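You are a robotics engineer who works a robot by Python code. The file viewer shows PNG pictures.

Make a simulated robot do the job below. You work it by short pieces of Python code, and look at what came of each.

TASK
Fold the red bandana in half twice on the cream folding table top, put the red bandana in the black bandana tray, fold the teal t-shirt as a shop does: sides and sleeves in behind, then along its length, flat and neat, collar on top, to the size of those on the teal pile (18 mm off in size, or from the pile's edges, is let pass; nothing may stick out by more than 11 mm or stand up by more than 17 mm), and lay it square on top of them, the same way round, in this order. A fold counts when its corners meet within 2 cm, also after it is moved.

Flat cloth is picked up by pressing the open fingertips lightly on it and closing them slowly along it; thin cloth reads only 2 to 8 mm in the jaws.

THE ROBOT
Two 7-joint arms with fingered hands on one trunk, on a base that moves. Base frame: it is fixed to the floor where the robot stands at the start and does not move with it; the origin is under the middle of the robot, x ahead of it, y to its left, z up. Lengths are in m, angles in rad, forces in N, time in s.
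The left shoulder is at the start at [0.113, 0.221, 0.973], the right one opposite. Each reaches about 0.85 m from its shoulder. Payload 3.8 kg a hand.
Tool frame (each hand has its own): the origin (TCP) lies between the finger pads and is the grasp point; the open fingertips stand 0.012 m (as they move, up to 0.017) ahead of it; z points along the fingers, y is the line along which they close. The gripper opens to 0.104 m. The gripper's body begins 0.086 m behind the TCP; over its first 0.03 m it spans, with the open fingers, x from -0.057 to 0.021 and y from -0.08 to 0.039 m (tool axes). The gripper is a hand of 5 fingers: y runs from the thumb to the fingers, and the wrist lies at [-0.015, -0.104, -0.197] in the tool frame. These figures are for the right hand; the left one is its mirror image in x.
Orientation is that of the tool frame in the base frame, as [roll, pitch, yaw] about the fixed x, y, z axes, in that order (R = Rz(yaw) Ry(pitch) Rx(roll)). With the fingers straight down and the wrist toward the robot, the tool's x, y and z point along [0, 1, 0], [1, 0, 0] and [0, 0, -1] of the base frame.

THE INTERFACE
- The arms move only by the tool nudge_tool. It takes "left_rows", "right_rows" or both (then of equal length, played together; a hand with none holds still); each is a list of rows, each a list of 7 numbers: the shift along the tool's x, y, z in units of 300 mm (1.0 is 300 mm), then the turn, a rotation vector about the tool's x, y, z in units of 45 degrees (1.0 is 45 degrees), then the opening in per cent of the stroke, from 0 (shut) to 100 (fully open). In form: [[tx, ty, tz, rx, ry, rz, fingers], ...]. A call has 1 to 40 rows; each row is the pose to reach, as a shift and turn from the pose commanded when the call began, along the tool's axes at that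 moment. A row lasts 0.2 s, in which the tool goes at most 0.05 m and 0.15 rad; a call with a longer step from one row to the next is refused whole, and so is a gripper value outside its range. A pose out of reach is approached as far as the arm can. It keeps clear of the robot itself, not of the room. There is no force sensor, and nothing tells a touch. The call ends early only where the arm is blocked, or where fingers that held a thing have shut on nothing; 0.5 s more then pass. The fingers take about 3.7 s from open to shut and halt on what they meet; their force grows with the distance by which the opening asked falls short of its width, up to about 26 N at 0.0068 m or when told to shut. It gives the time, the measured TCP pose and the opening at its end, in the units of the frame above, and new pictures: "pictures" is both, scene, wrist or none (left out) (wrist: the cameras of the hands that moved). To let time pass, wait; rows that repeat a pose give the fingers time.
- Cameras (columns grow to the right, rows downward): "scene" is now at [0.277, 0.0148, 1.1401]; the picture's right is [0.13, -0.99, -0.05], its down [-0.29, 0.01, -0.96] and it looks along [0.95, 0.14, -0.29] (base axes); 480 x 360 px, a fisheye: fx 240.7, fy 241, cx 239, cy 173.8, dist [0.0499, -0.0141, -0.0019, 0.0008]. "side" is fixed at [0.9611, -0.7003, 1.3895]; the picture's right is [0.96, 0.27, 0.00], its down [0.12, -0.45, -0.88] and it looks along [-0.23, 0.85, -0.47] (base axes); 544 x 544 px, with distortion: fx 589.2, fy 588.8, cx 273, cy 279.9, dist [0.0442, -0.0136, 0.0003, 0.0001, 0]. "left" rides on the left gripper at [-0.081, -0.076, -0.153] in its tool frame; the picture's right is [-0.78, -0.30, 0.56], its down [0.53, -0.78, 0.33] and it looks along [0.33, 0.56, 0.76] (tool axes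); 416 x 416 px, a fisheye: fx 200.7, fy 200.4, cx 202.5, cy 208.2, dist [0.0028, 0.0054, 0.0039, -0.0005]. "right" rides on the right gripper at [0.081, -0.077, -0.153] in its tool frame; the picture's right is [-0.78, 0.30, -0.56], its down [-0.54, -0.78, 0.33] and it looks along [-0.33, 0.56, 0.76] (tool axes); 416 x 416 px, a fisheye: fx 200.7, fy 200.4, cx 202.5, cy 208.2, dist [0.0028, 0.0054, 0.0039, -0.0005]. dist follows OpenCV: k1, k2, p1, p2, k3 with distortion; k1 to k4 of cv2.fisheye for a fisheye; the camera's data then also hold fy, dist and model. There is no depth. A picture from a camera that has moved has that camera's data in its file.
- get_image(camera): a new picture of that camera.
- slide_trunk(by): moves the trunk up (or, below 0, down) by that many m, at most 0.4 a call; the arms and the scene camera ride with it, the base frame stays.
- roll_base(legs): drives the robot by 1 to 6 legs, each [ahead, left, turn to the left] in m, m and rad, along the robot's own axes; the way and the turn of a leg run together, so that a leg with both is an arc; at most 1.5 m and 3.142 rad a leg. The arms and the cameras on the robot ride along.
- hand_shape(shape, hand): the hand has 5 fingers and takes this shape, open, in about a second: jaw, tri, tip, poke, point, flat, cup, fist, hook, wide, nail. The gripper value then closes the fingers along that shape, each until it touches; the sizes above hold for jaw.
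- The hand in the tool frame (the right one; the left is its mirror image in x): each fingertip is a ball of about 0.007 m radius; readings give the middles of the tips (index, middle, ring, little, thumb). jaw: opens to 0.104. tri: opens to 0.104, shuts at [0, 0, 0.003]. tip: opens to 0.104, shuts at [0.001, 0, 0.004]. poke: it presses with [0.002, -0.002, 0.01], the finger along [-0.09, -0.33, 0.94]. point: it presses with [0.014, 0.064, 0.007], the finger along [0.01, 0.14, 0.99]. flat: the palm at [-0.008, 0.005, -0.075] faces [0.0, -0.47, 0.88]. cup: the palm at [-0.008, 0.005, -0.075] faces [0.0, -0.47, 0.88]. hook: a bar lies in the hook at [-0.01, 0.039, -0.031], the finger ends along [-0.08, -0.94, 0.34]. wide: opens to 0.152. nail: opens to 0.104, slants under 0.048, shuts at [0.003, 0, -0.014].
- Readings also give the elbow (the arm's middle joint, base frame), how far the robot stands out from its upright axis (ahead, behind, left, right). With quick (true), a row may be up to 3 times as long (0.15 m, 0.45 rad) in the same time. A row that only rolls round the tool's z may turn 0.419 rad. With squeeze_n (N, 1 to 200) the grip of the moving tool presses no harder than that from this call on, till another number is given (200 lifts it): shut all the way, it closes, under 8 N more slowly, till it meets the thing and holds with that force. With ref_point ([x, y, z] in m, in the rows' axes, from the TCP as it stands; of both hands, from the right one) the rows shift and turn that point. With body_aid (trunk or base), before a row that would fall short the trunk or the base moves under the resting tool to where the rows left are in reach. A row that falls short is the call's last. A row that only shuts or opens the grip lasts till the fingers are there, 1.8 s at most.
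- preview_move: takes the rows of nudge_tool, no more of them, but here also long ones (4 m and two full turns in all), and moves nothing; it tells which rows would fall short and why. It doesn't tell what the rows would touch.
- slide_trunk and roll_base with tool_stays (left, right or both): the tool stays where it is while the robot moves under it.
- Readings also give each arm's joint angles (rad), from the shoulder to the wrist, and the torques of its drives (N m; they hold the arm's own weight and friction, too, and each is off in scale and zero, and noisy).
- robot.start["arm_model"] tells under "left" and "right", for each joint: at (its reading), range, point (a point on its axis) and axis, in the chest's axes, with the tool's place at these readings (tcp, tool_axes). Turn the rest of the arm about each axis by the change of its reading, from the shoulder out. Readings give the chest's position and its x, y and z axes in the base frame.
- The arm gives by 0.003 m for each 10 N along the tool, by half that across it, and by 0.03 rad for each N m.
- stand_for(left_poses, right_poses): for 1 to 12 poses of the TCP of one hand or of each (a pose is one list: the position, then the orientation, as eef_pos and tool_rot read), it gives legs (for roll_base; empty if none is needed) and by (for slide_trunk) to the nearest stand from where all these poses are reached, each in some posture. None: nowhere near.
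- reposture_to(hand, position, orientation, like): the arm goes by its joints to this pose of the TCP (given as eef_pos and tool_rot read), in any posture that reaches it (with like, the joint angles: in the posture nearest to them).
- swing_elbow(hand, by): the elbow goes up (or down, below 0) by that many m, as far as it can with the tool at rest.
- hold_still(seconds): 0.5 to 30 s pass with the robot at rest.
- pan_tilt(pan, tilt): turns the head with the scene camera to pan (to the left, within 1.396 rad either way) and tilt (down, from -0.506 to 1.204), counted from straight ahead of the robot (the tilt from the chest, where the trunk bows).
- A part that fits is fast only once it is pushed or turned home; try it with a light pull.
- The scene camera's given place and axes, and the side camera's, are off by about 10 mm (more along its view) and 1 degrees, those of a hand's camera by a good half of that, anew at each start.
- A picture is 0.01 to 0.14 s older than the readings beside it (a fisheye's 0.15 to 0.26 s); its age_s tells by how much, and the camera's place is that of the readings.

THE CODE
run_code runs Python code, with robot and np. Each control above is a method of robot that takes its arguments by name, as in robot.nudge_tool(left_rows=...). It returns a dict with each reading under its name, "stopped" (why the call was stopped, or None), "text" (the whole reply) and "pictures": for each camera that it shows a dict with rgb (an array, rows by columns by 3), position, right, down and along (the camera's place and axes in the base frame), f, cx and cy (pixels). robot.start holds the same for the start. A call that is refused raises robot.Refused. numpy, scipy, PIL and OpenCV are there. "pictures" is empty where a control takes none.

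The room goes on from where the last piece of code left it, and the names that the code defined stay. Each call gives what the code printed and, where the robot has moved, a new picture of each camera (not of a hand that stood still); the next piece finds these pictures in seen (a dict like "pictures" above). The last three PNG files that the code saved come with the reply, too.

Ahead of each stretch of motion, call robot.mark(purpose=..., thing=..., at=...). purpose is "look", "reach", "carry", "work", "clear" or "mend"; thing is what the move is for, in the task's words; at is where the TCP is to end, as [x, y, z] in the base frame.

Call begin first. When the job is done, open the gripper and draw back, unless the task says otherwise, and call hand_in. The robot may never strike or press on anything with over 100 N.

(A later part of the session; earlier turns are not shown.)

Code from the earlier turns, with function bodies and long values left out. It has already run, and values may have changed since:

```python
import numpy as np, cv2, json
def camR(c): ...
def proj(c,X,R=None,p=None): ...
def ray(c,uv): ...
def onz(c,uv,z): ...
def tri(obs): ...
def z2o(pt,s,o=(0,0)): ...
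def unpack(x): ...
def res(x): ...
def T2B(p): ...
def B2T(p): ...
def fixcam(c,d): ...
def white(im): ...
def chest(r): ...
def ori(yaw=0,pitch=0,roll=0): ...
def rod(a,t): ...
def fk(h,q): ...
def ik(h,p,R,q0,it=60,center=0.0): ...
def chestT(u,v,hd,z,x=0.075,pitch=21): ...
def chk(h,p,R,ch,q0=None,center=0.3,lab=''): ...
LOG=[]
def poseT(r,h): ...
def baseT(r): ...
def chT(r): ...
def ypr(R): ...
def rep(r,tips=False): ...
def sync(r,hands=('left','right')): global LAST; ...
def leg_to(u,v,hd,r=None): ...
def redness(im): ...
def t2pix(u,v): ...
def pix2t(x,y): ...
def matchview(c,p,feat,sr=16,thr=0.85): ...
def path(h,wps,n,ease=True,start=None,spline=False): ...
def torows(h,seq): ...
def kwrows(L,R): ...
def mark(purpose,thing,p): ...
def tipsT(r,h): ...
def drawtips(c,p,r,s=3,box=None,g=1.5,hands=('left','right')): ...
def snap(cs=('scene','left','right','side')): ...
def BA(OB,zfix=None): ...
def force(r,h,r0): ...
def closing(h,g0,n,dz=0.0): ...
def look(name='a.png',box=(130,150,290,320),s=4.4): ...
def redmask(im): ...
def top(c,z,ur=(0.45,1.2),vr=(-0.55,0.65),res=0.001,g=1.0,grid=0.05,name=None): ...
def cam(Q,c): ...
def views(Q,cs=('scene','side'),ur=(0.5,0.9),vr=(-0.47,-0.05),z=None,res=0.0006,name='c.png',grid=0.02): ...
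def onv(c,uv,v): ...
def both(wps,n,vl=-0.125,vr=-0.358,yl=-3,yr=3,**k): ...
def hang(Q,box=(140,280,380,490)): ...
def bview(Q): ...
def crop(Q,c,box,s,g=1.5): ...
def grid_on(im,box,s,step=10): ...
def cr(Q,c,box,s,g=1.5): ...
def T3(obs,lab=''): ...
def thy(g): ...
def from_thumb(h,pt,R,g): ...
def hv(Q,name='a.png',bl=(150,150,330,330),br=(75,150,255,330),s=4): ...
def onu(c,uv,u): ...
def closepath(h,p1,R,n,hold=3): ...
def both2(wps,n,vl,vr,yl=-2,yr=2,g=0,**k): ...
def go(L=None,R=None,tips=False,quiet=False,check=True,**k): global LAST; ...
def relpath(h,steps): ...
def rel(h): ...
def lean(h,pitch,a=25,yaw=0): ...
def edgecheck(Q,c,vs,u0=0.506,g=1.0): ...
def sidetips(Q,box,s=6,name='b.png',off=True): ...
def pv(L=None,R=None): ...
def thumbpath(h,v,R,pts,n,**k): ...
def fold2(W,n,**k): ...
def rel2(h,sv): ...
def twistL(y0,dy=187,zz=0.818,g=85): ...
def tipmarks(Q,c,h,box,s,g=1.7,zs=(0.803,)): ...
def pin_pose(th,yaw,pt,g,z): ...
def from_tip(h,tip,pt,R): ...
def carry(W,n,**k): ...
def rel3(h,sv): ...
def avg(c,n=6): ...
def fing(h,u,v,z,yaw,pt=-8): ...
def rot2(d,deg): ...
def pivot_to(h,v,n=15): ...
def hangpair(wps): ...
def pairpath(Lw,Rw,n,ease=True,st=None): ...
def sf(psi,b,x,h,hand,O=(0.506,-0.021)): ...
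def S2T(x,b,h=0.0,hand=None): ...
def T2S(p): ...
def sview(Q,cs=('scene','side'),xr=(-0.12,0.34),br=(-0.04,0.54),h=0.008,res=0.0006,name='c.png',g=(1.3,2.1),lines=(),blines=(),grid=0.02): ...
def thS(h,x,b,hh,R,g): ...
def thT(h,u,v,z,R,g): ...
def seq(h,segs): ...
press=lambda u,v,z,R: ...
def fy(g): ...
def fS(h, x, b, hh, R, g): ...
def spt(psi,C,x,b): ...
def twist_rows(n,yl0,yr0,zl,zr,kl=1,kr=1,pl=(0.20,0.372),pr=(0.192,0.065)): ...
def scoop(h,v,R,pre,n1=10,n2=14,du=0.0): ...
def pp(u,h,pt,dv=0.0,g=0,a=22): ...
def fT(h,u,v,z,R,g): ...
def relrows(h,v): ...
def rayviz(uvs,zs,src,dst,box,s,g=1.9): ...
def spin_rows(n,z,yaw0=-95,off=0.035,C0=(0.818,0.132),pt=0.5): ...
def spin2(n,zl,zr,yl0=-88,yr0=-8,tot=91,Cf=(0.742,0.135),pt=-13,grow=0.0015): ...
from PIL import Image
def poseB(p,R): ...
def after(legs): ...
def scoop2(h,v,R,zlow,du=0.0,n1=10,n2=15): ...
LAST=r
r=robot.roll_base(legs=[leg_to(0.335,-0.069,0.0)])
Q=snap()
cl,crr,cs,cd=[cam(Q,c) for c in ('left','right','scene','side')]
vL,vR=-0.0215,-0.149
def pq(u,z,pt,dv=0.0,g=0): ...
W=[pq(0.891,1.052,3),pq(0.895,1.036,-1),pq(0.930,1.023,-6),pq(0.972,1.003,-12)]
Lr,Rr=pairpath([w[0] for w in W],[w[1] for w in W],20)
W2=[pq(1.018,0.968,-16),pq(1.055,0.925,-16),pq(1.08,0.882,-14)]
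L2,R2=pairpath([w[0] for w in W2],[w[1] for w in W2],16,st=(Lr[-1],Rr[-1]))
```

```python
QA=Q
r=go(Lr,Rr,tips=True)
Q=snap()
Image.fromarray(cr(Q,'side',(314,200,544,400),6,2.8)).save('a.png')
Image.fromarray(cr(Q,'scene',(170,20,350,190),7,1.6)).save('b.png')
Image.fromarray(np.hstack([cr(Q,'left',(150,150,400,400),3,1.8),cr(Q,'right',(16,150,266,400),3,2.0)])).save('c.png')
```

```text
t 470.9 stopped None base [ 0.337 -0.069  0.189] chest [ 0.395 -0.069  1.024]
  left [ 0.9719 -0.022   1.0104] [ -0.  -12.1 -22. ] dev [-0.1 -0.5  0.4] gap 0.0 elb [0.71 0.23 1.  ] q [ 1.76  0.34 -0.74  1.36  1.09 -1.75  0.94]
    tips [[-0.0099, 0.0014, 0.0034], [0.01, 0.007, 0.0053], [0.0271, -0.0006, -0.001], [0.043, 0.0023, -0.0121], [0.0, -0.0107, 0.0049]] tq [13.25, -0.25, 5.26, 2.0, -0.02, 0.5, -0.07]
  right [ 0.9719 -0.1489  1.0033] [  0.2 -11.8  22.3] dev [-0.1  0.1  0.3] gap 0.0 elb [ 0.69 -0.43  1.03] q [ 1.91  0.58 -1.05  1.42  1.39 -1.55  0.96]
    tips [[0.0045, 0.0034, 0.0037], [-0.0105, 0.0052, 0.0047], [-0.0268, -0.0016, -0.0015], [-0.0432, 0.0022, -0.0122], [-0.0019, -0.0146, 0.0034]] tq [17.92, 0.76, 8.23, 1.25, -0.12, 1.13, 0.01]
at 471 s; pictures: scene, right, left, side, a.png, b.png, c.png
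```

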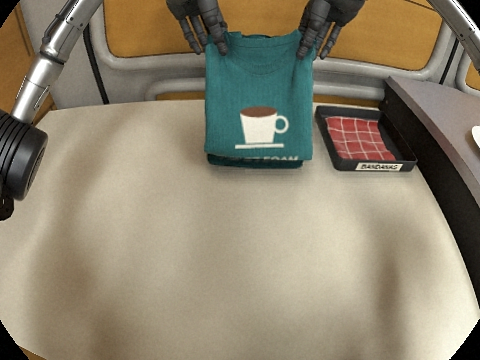

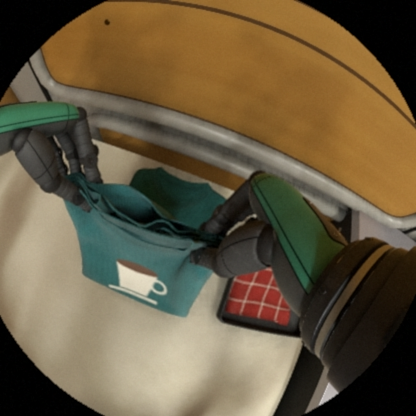

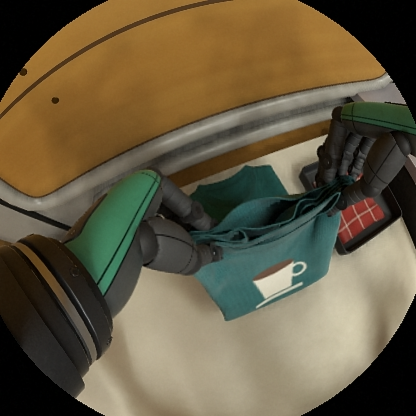

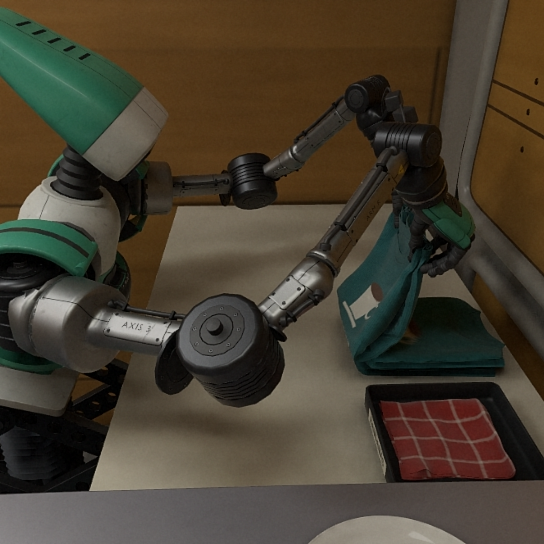

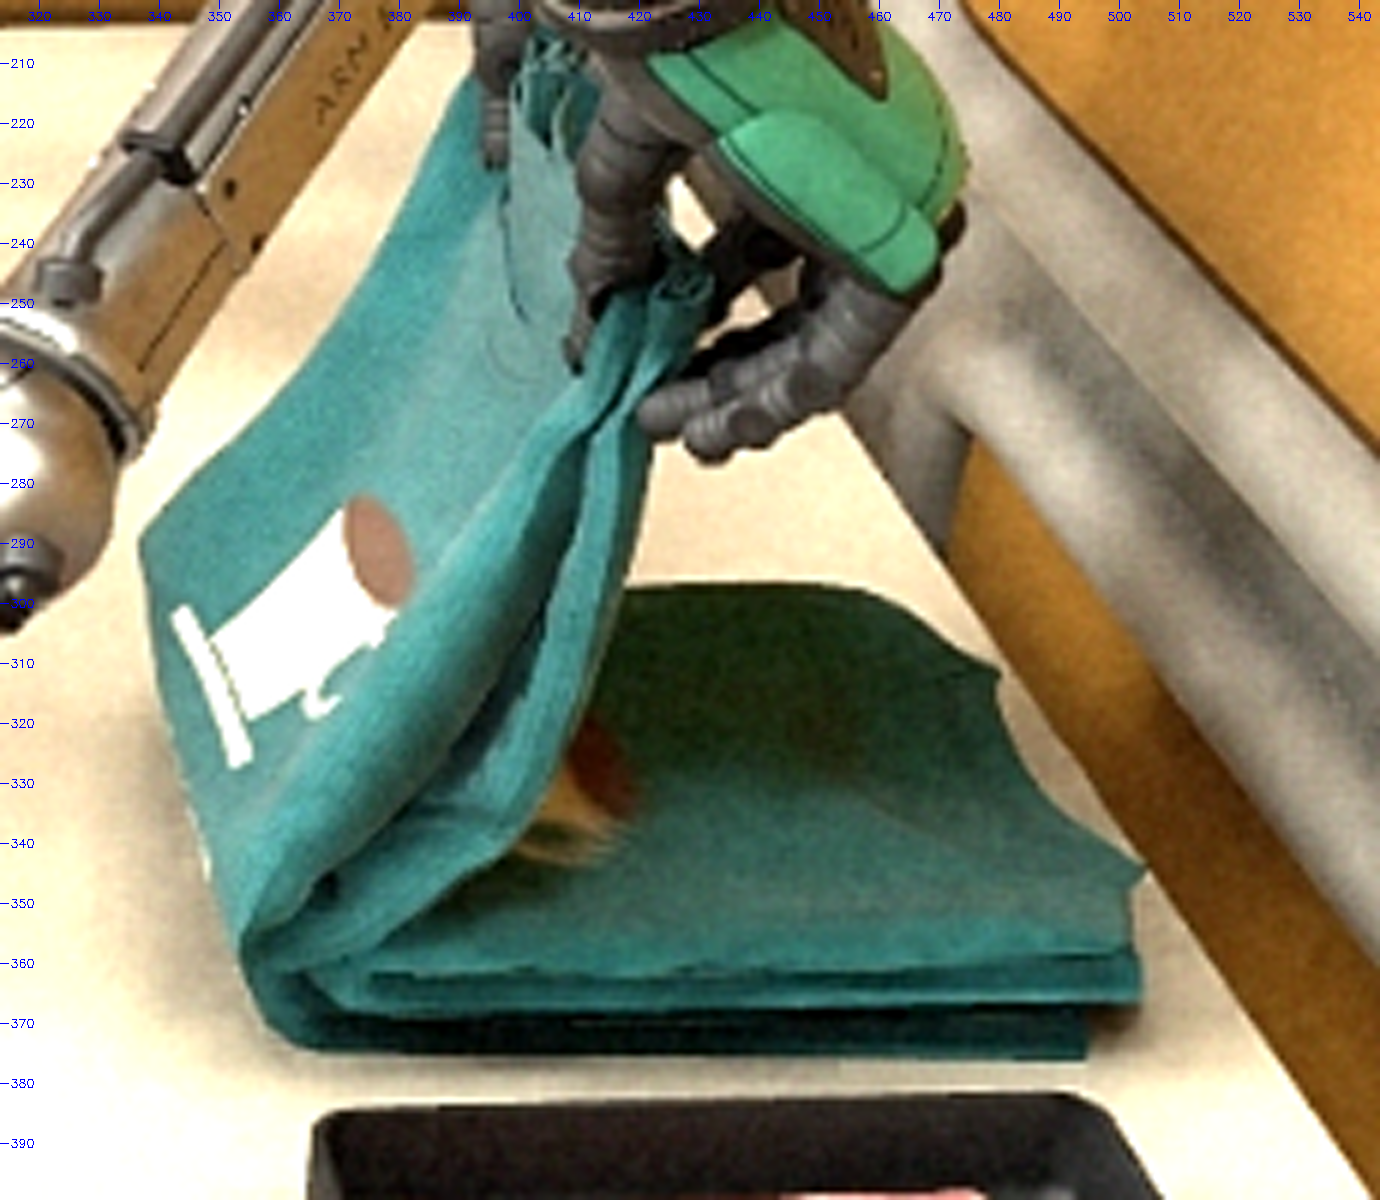

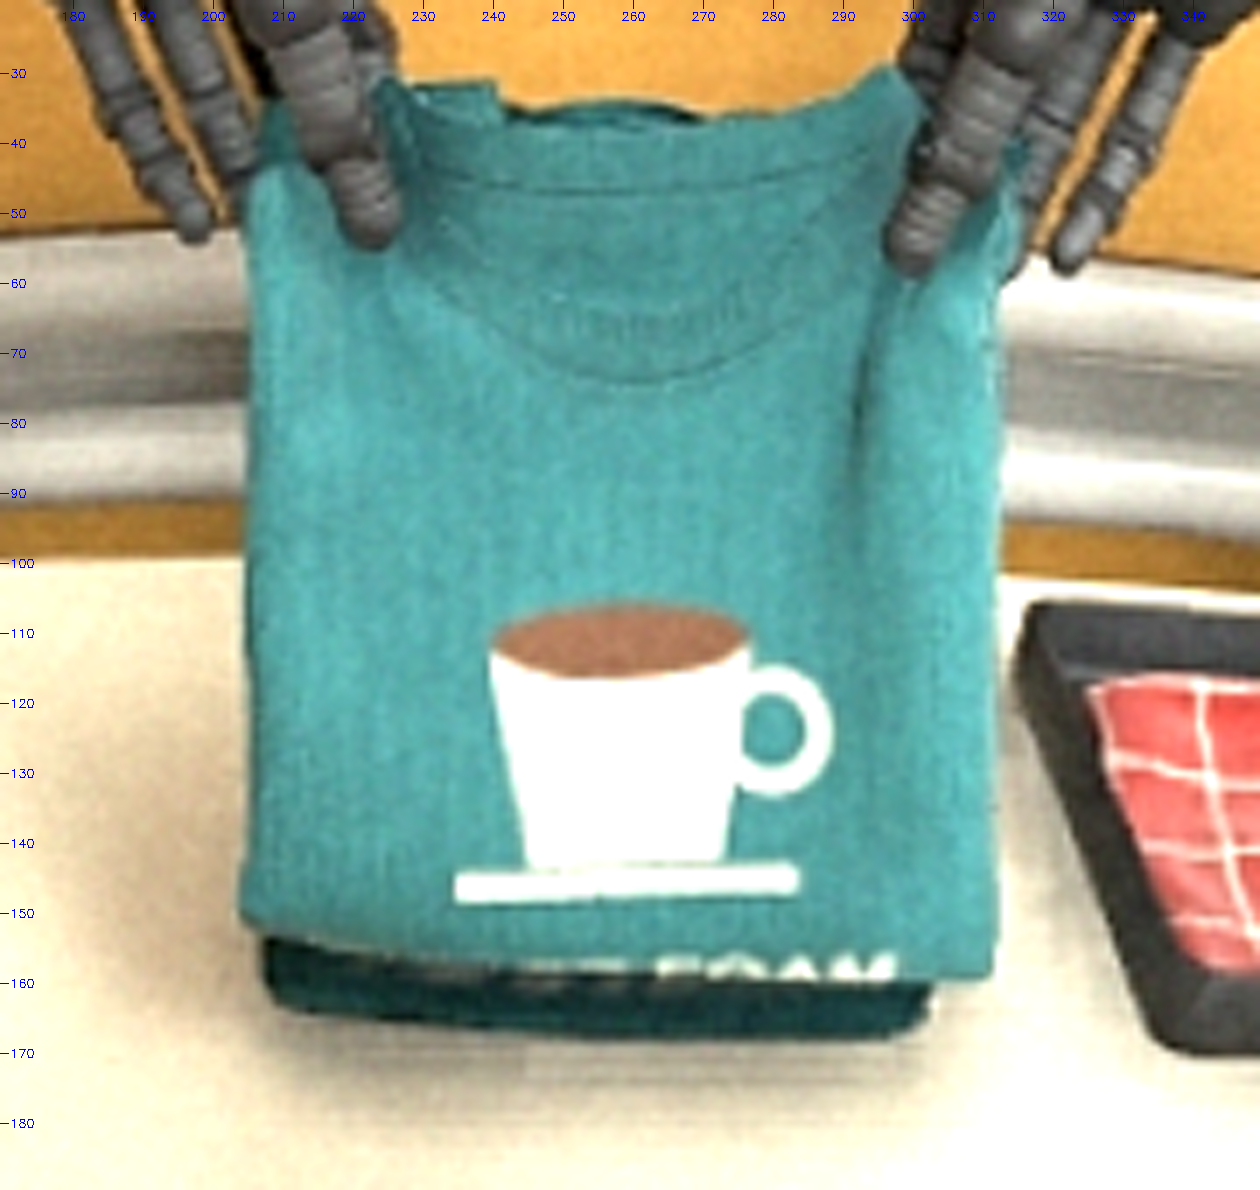

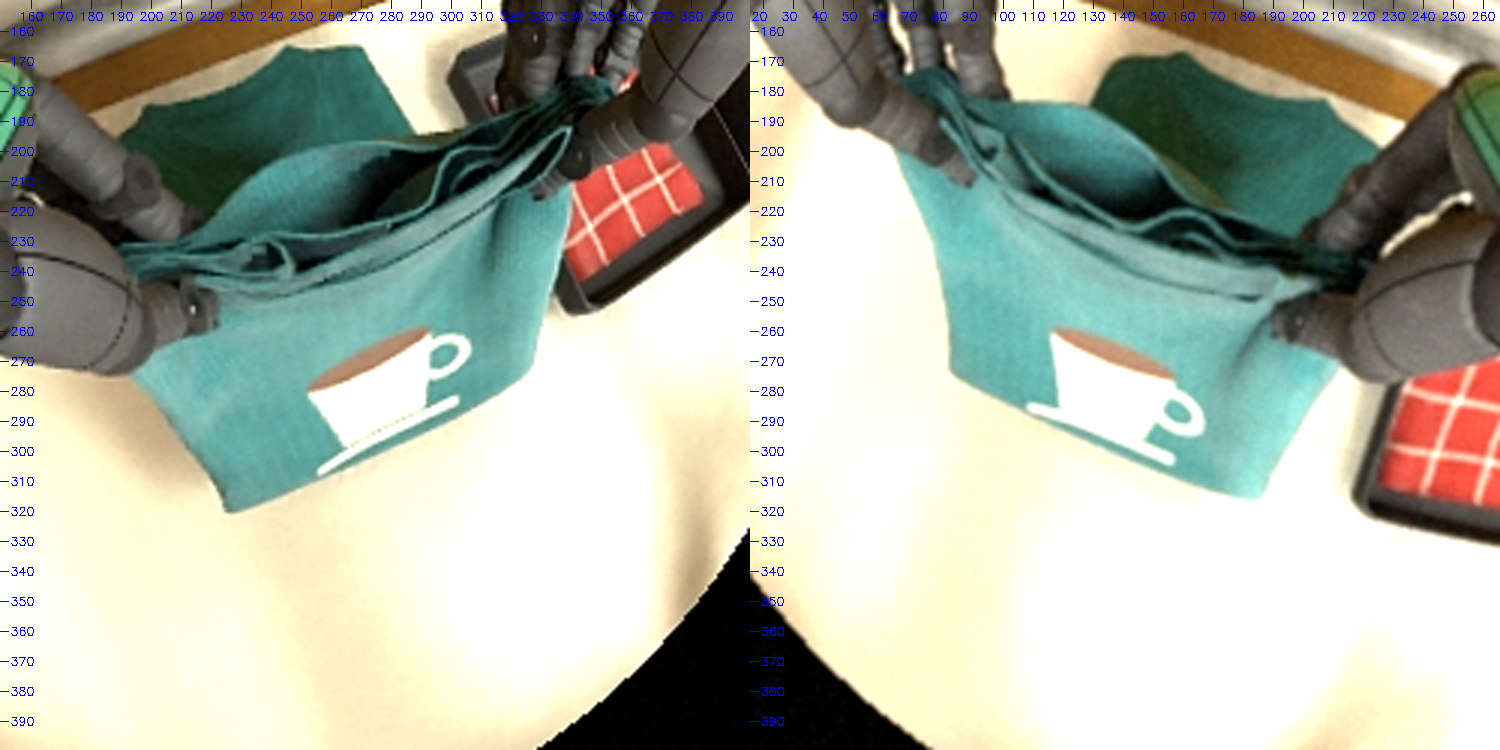

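```python
cl,crr,cs,cd=[cam(Q,c) for c in ('left','right','scene','side')]
T3([(cs,(311,158.5)),(cd,(354.5,358.5))],'my R spine')
T3([(cs,(204.5,150)),(cd,(337,290))],'my L spine')
T3([(cl,(226,320.5)),(crr,(83,273)),(cs,(204.3,149))],'my L spine hands')
T3([(cl,(326,274)),(crr,(186,315)),(cs,(311.5,156))],'my R spine hands')
T3([(cl,(199,185)),(crr,(161,167.5)),(cd,(480,312))],'pile L collar')
T3([(cl,(245,164.5)),(crr,(207,183)),(cd,(504.5,345))],'pile R collar')
print('pile R shoulder',B2T(onz(cl,(270,165),0.838)).round(3),'L shoulder',B2T(onz(crr,(137,170),0.838)).round(3))
# door tubes: lines along v, from scene column 150/340 and side
def line_uz(obs):
    A=[];b=[]
    for c,uv in obs:
        d=B2T(ray(c,uv)); p=B2T(c['position']); n=np.array([-d[2],d[0]]); n/=np.linalg.norm(n); A.append(n); b.append(n@p[[0,2]])
    return np.linalg.lstsq(np.array(A),np.array(b),rcond=None)[0].round(3)
print('upper tube centre',line_uz([(cs,(190,59)),(cd,(520,269))]))
print('lower tube centre',line_uz([(cs,(190,84)),(cd,(520,316))]))
print('upper tube top/wood',line_uz([(cs,(190,52)),(cd,(520,250))]))
print('lower tube bottom',line_uz([(cs,(190,91)),(cd,(520,328))]))
print('table far edge',line_uz([(cs,(190,99.5)),(cd,(520,365))]))
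```

```text
my R spine [ 0.8747 -0.1807  0.8405] [array([-0.1, -0.3]), array([-0.3,  0.3])]
my L spine [0.8705 0.0083 0.8603] [array([-0.1, -0.3]), array([-0.2,  0.2])]
my L spine hands [0.8698 0.0077 0.863 ] [array([-1.2, -0.8]), array([-0. ,  1.4]), array([ 0.2, -0.2])]
my R spine hands [ 0.8713 -0.1791  0.849 ] [array([-0.9, -2.1]), array([-0.8,  2.3]), array([-0.2, -0.1])]
pile L collar [ 1.1237 -0.0311  0.832 ] [array([-1.2, -1.8]), array([0.6, 0.7]), array([-2. ,  0.4])]
pile R collar [ 1.1294 -0.1339  0.83  ] [array([-1.5, -1.3]), array([1.1, 0.7]), array([-2. ,  0.2])]
pile R shoulder [ 1.1   -0.18   0.838] L shoulder [1.097 0.013 0.838]
upper tube centre [1.198 0.904]
lower tube centre [1.198 0.827]
upper tube top/wood [1.215 0.919]
lower tube bottom [1.203 0.802]
table far edge [1.162 0.796]
at 471 s; pictures: none, as the robot has not moved
```

```python
W2=[pq(1.024,0.976,-16),pq(1.060,0.934,-16),pq(1.078,0.897,-15)]
L2,R2=pairpath([w[0] for w in W2],[w[1] for w in W2],16)
r=go(L2,R2,tips=True)
Q=snap()
def look3(Q):
    Image.fromarray(cr(Q,'side',(334,230,544,400),7,2.8)).save('a.png')
    Image.fromarray(cr(Q,'scene',(180,50,340,180),9,1.6)).save('b.png')
    Image.fromarray(np.hstack([cr(Q,'left',(150,140,390,380),4,1.8),cr(Q,'right',(26,140,266,380),4,2.0)])).save('c.png')
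look3(Q)
```

```text
t 474.8 stopped None base [ 0.337 -0.069  0.189] chest [ 0.396 -0.069  1.024]
  left [ 1.0776 -0.0216  0.9047] [  0.2 -14.9 -21.8] dev [-0.4 -0.1  0.7] gap 0.0 elb [0.73 0.17 1.  ] q [ 1.78  0.12 -0.8   0.7   1.01 -1.44  0.59]
    tips [[-0.0099, 0.0014, 0.0034], [0.01, 0.007, 0.0053], [0.0271, -0.0006, -0.001], [0.043, 0.0023, -0.0121], [0.0, -0.0107, 0.0049]] tq [14.44, 0.6, 3.5, 3.93, 0.1, 0.54, 0.01]
  right [ 1.077  -0.1487  0.8972] [  0.3 -15.2  22.3] dev [-1.   0.3  0.2] gap 0.0 elb [ 0.72 -0.35  1.01] q [ 1.85  0.29 -1.12  0.78  1.34 -1.35  0.61]
    tips [[0.0045, 0.0034, 0.0037], [-0.0105, 0.0052, 0.0047], [-0.0268, -0.0016, -0.0015], [-0.0432, 0.0022, -0.0122], [-0.0019, -0.0146, 0.0034]] tq [21.74, 1.36, 5.55, 2.67, 0.15, 1.01, 0.01]
at 475 s; pictures: scene, right, left, side, a.png, b.png, c.png
```

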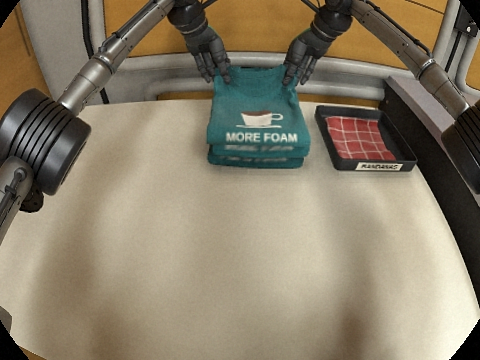

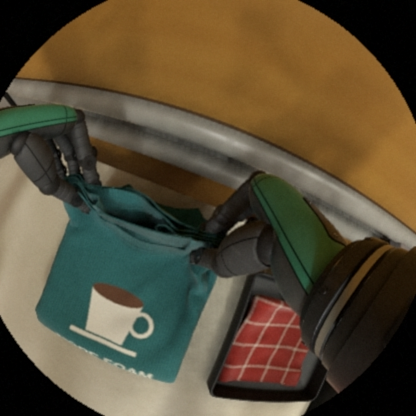

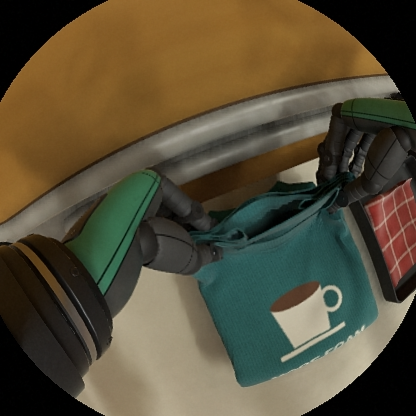

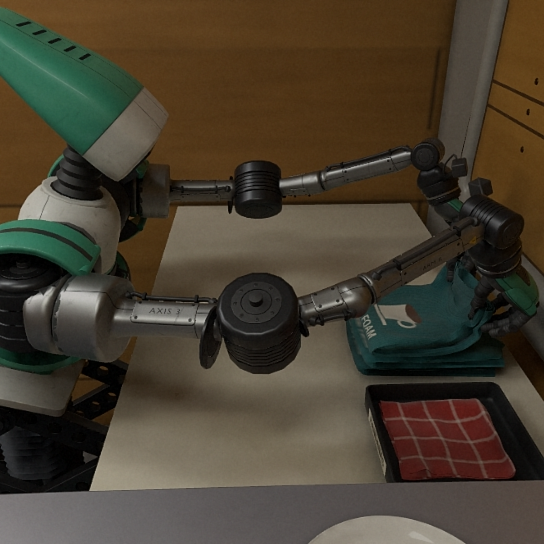

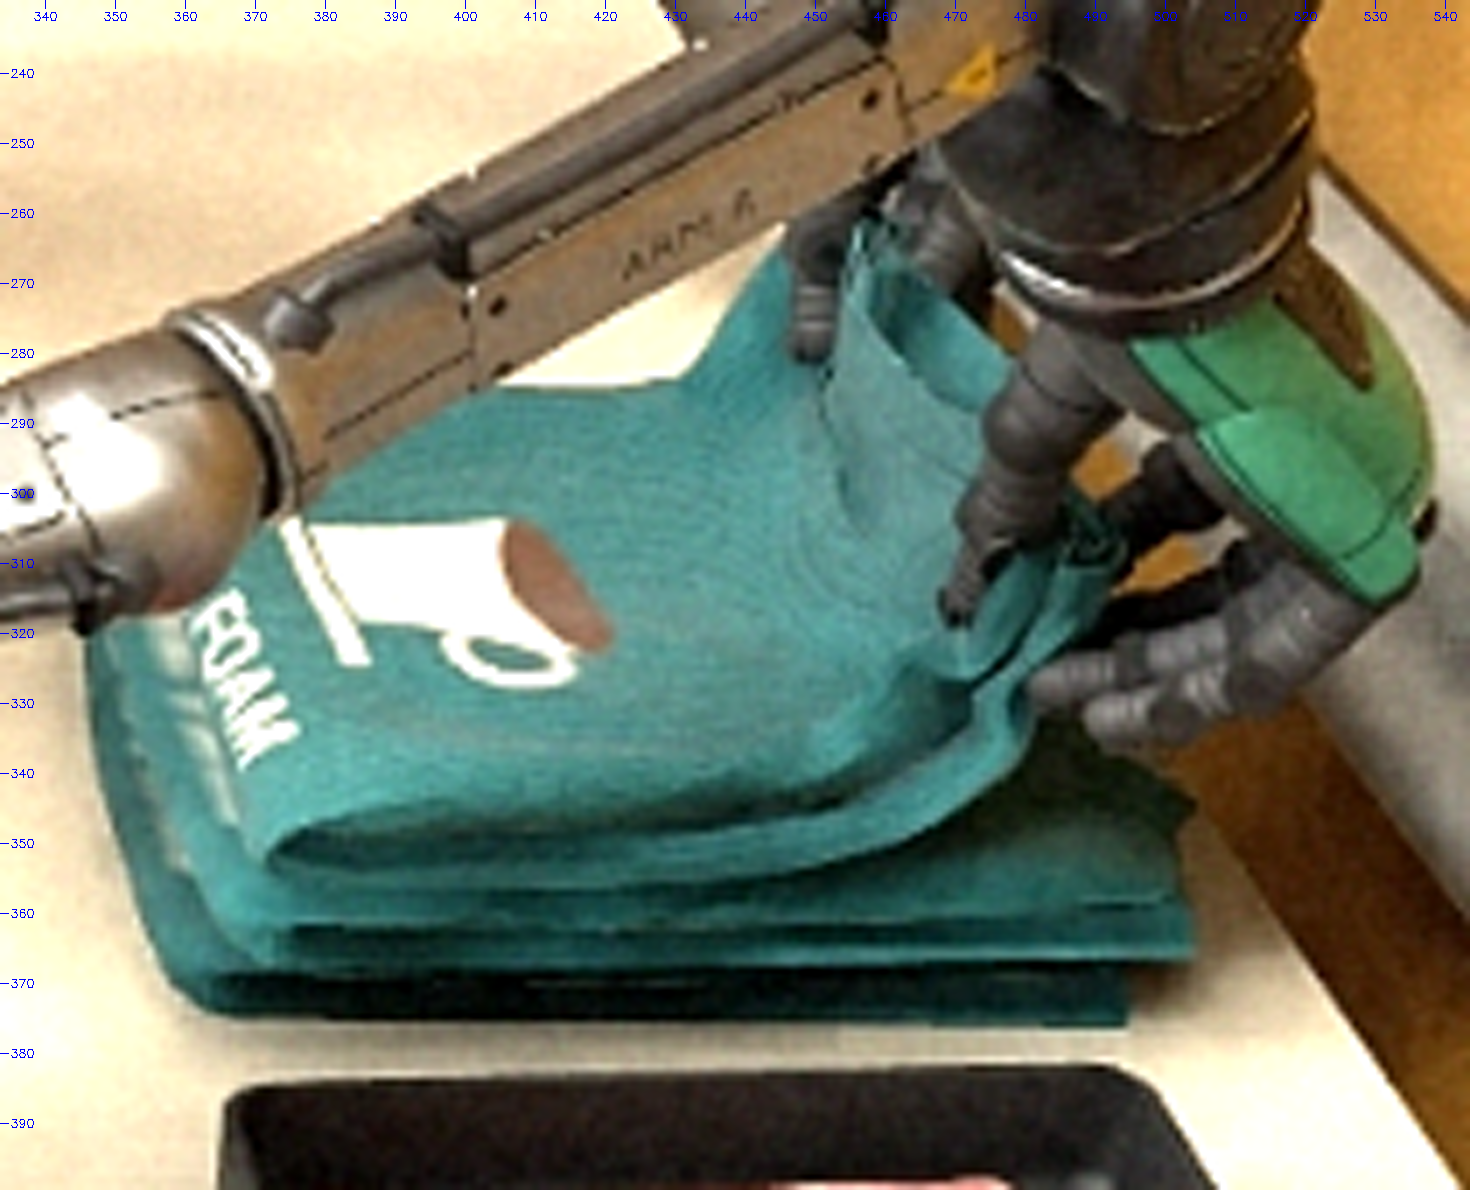

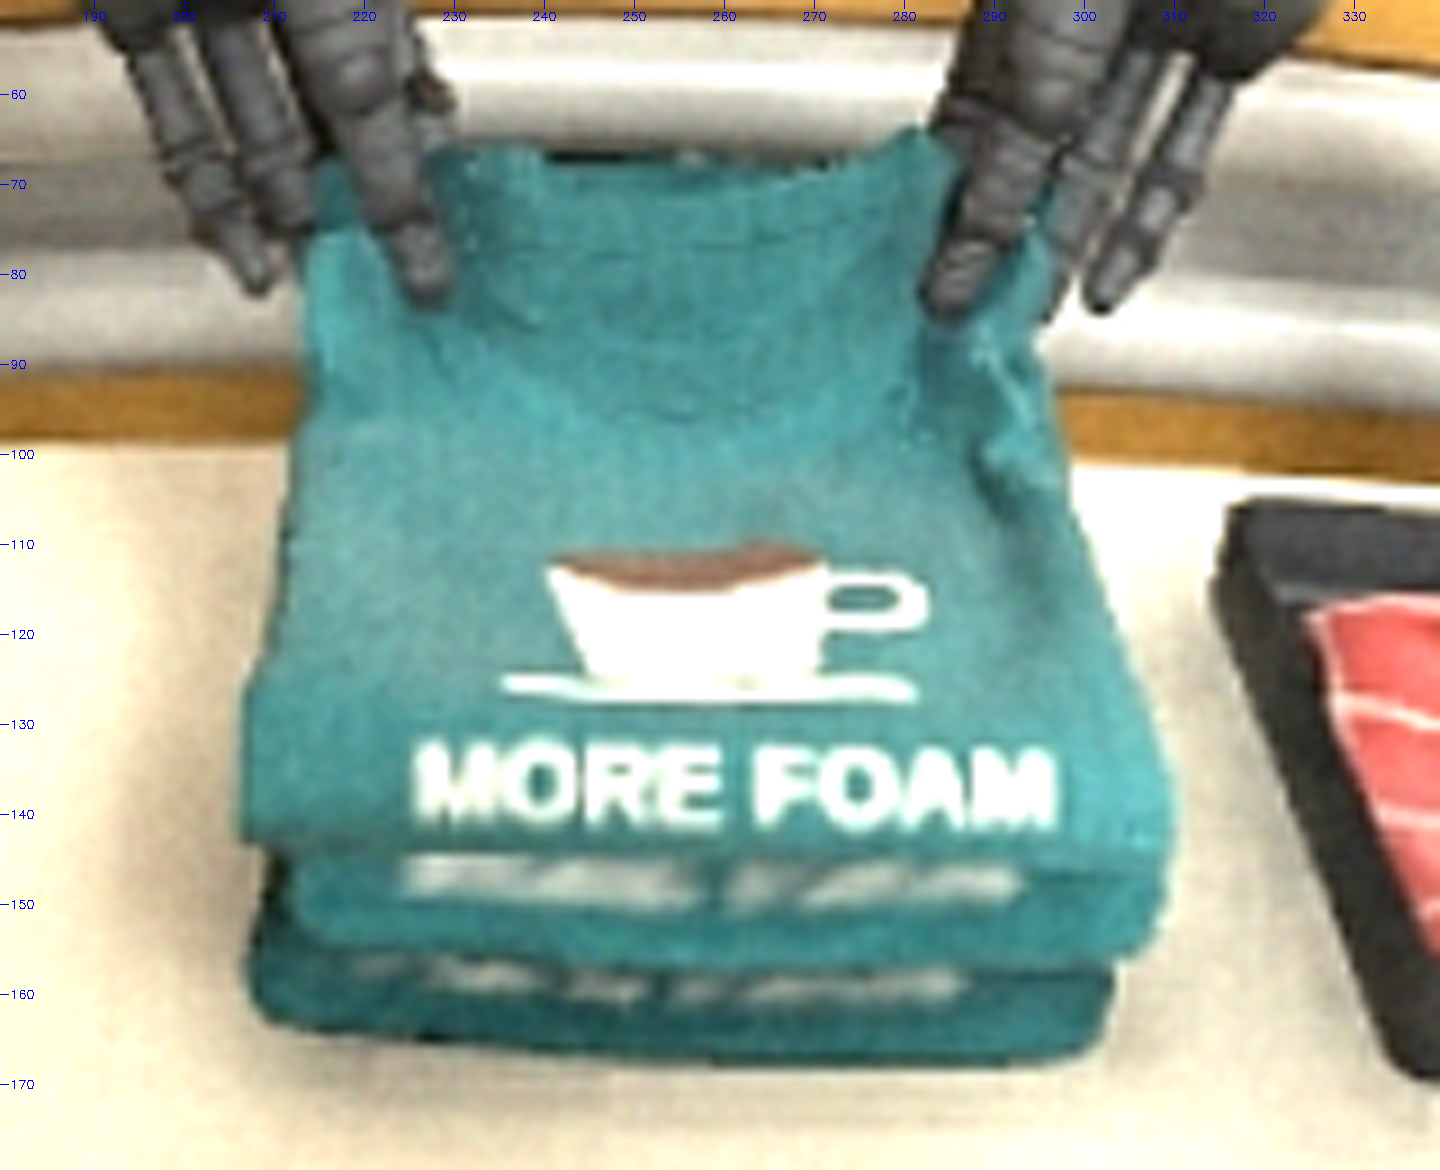

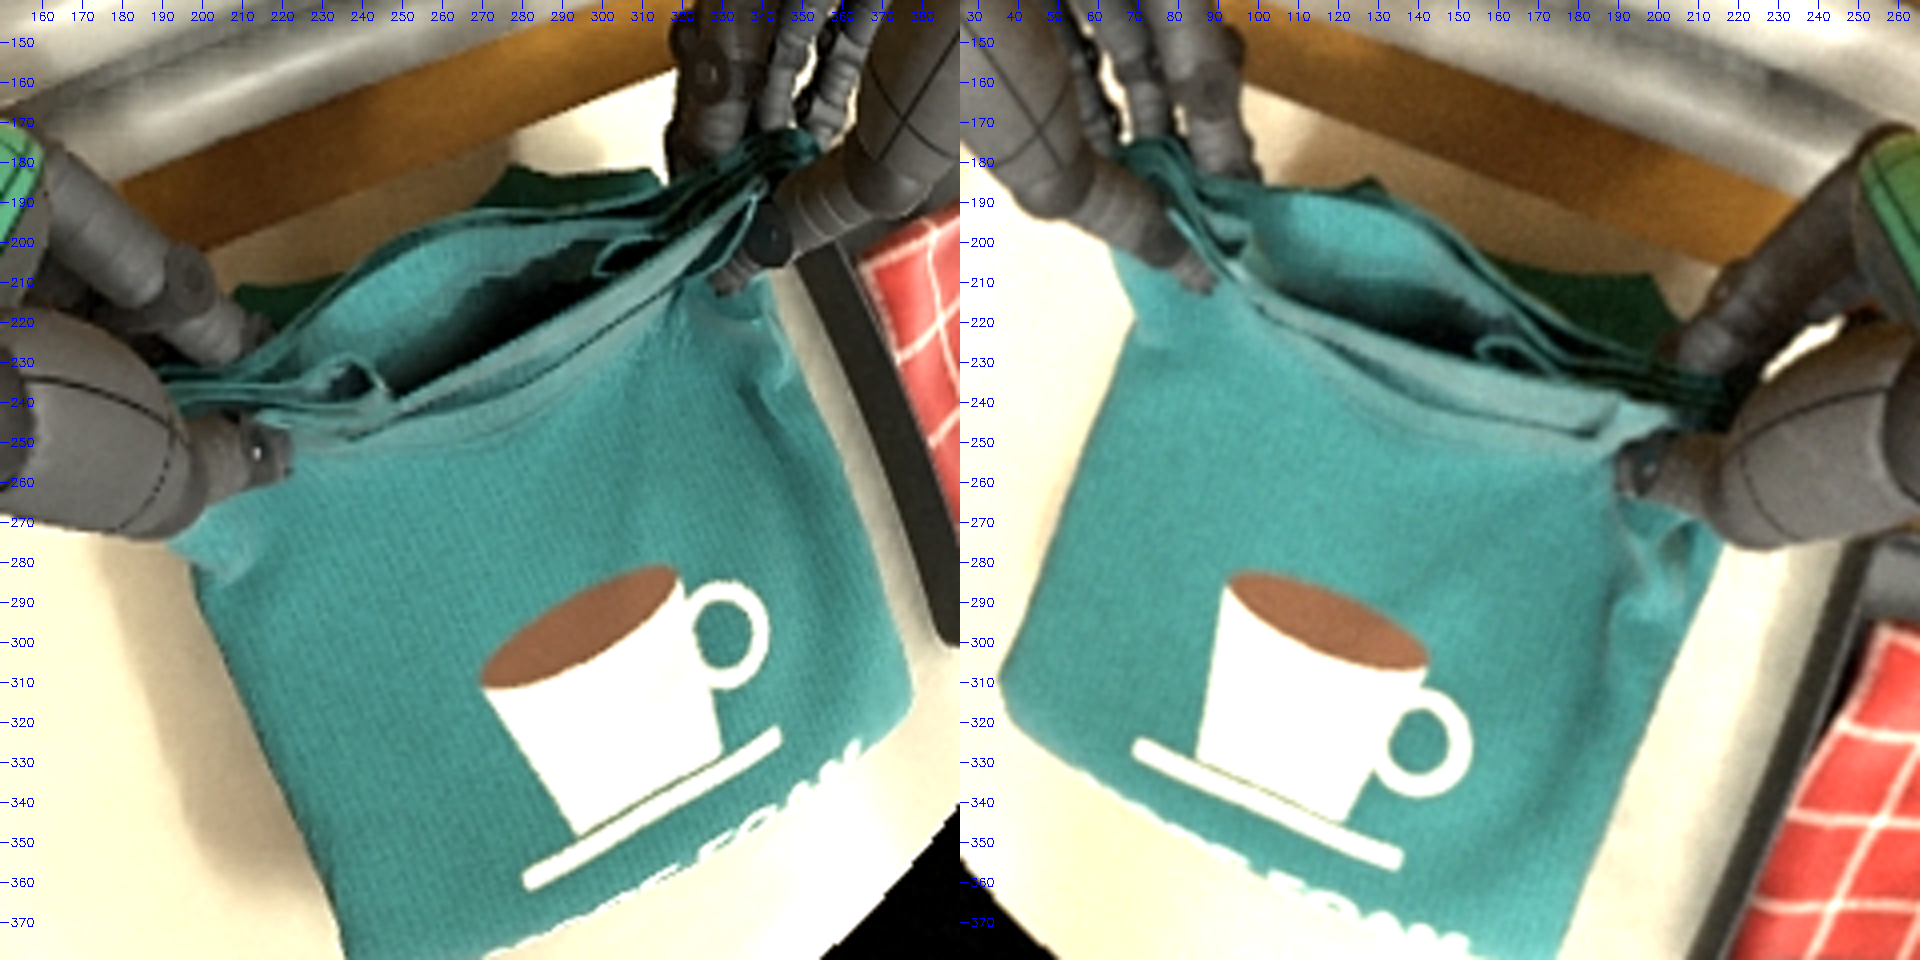

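```python
cl,crr,cs,cd=[cam(Q,c) for c in ('left','right','scene','side')]
T3([(cs,(309.5,144)),(cd,(371.5,352))],'my R spine')
T3([(cs,(308,153)),(cd,(366,361))],'pile top R near')
for uv in [(207,143),(232,143.5),(260,144),(290,145.5),(309,146)]: print('mine',uv,B2T(onz(cs,uv,0.850)).round(4))
for uv in [(213,153),(232,155),(260,156),(290,156.5),(306,155.5)]: print('pile',uv,B2T(onz(cs,uv,0.828)).round(4))
T3([(cs,(297,141)),(cd,(371.5,339.5)),(crr,(150,379))],'text R end bottom')
T3([(cs,(281,126.5)),(cd,(384,324.5)),(crr,(136,354)),(cl,(343.5,323))],'saucer R')
T3([(cs,(235.5,125.5)),(crr,(69,326)),(cl,(281,359.5))],'saucer L')
T3([(crr,(35,310)),(cs,(206.7,128)),(cl,(238,385))],'L near top')
for uv in [(371.5,352),(380,346),(440,343),(480,330),(495,306),(484,309),(503,358)]: print(uv,np.round(onv(cd,uv,-0.178),4))
```

```text
my R spine [ 0.9008 -0.1804  0.8521] [array([-0.1, -0.3]), array([-0.3,  0.3])]
pile top R near [ 0.8939 -0.1797  0.8351] [array([-0., -0.]), array([-0.,  0.])]
mine (207, 143) [0.9002 0.0083 0.85  ]
mine (232, 143.5) [ 0.8992 -0.0376  0.85  ]
mine (260, 144) [ 0.8988 -0.0884  0.85  ]
mine (290, 145.5) [ 0.8964 -0.1432  0.85  ]
mine (309, 146) [ 0.8965 -0.1792  0.85  ]
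pile (213, 153) [ 0.8974 -0.0014  0.828 ]
pile (232, 155) [ 0.8923 -0.0374  0.828 ]
pile (260, 156) [ 0.8906 -0.0893  0.828 ]
pile (290, 156.5) [ 0.8908 -0.1457  0.828 ]
pile (306, 155.5) [ 0.8946 -0.1773  0.828 ]
text R end bottom [ 0.9011 -0.155   0.8598] [array([-0.3, -1.1]), array([-2.6, -0.3]), array([ 1.9, -1.8])]
saucer R [ 0.9299 -0.1279  0.869 ] [array([-0.1, -0.5]), array([-0.1,  0.6]), array([0. , 0.1]), array([-0.2,  0.3])]
saucer L [ 0.9254 -0.0445  0.8718] [array([ 0.6, -0.2]), array([ 1. , -0.2]), array([-1.4,  1.5])]
L near top [0.9148 0.0078 0.8733] [array([-0.3,  1. ]), array([ 0.4, -0. ]), array([-1.1, -0.7])]
(371.5, 352) [ 0.9017 -0.178   0.851 ]
(380, 346) [ 0.9142 -0.178   0.8622]
(440, 343) [ 1.008  -0.178   0.8662]
(480, 330) [ 1.067  -0.178   0.8893]
(495, 306) [ 1.0827 -0.178   0.9321]
(484, 309) [ 1.0668 -0.178   0.927 ]
(503, 358) [ 1.1123 -0.178   0.8359]
at 475 s; pictures: none, as the robot has not moved
```

```python
al,ar,as_,ad=[cam(QA,c) for c in ('left','right','scene','side')]
Image.fromarray(np.hstack([cr(QA,'left',(195,185,355,315),6,1.8),cr(QA,'right',(65,175,225,305),6,2.0)])).save('a.png')
Image.fromarray(np.hstack([cr(Q,'left',(195,175,355,305),6,1.8),cr(Q,'right',(65,170,225,300),6,2.0)])).save('b.png')
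Image.fromarray(cr(Q,'scene',(205,55,305,135),14,1.8)).save('c.png')
cupL=T3([(al,(253,280.5)),(ar,(115,262)),(as_,(238.5,81))],'hang cup L')
cupR=T3([(al,(293,264)),(ar,(154,277.5)),(as_,(280.5,81))],'hang cup R')
c2L=T3([(cl,(270,310.5)),(crr,(92,285)),(cs,(240.5,112))],'now cup L')
c2R=T3([(cl,(319,283)),(crr,(142.5,305)),(cs,(271.5,111.5)),(cd,(421,321))],'now cup R')
tl=T3([(cl,(214,242.5)),(crr,(78,192)),(cs,(226,64.5))],'now collar L')
tr=T3([(cl,(337.5,189)),(crr,(191,239)),(cs,(281,63.5))],'now collar R')
Ph,Rh=poseT(LAST,'right'); 
print(Ph, poseT(LAST,'left')[0])
```

```text
hang cup L [ 0.8966 -0.0494  0.9746] [array([-0.2,  0.2]), array([0.5, 0.2]), array([-0.3, -0.2])]
hang cup R [ 0.8962 -0.1106  0.9764] [array([-0.2, -1.4]), array([0.1, 1.7]), array([-1.1, -0.2])]
now cup L [ 0.9847 -0.0525  0.8639] [array([-1.2,  1.1]), array([0.8, 0. ]), array([ 0.4, -0.2])]
now cup R [ 0.9906 -0.1155  0.866 ] [array([-0.6, -0.5]), array([ 0.6, -0.8]), array([-0. , -1.5]), array([-2.2,  1.1])]
now collar L [ 1.0693 -0.0241  0.9322] [array([-4.,  2.]), array([-1.8, -1.7]), array([2.4, 0.6])]
now collar R [ 1.0685 -0.1377  0.9392] [array([-0.3,  0. ]), array([0.3, 0.4]), array([-0.1, -0.1])]
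[ 1.07699012 -0.14867796  0.8972    ] [ 1.077571   -0.02159486  0.9047    ]
at 475 s; pictures: a.png, b.png, c.png
```

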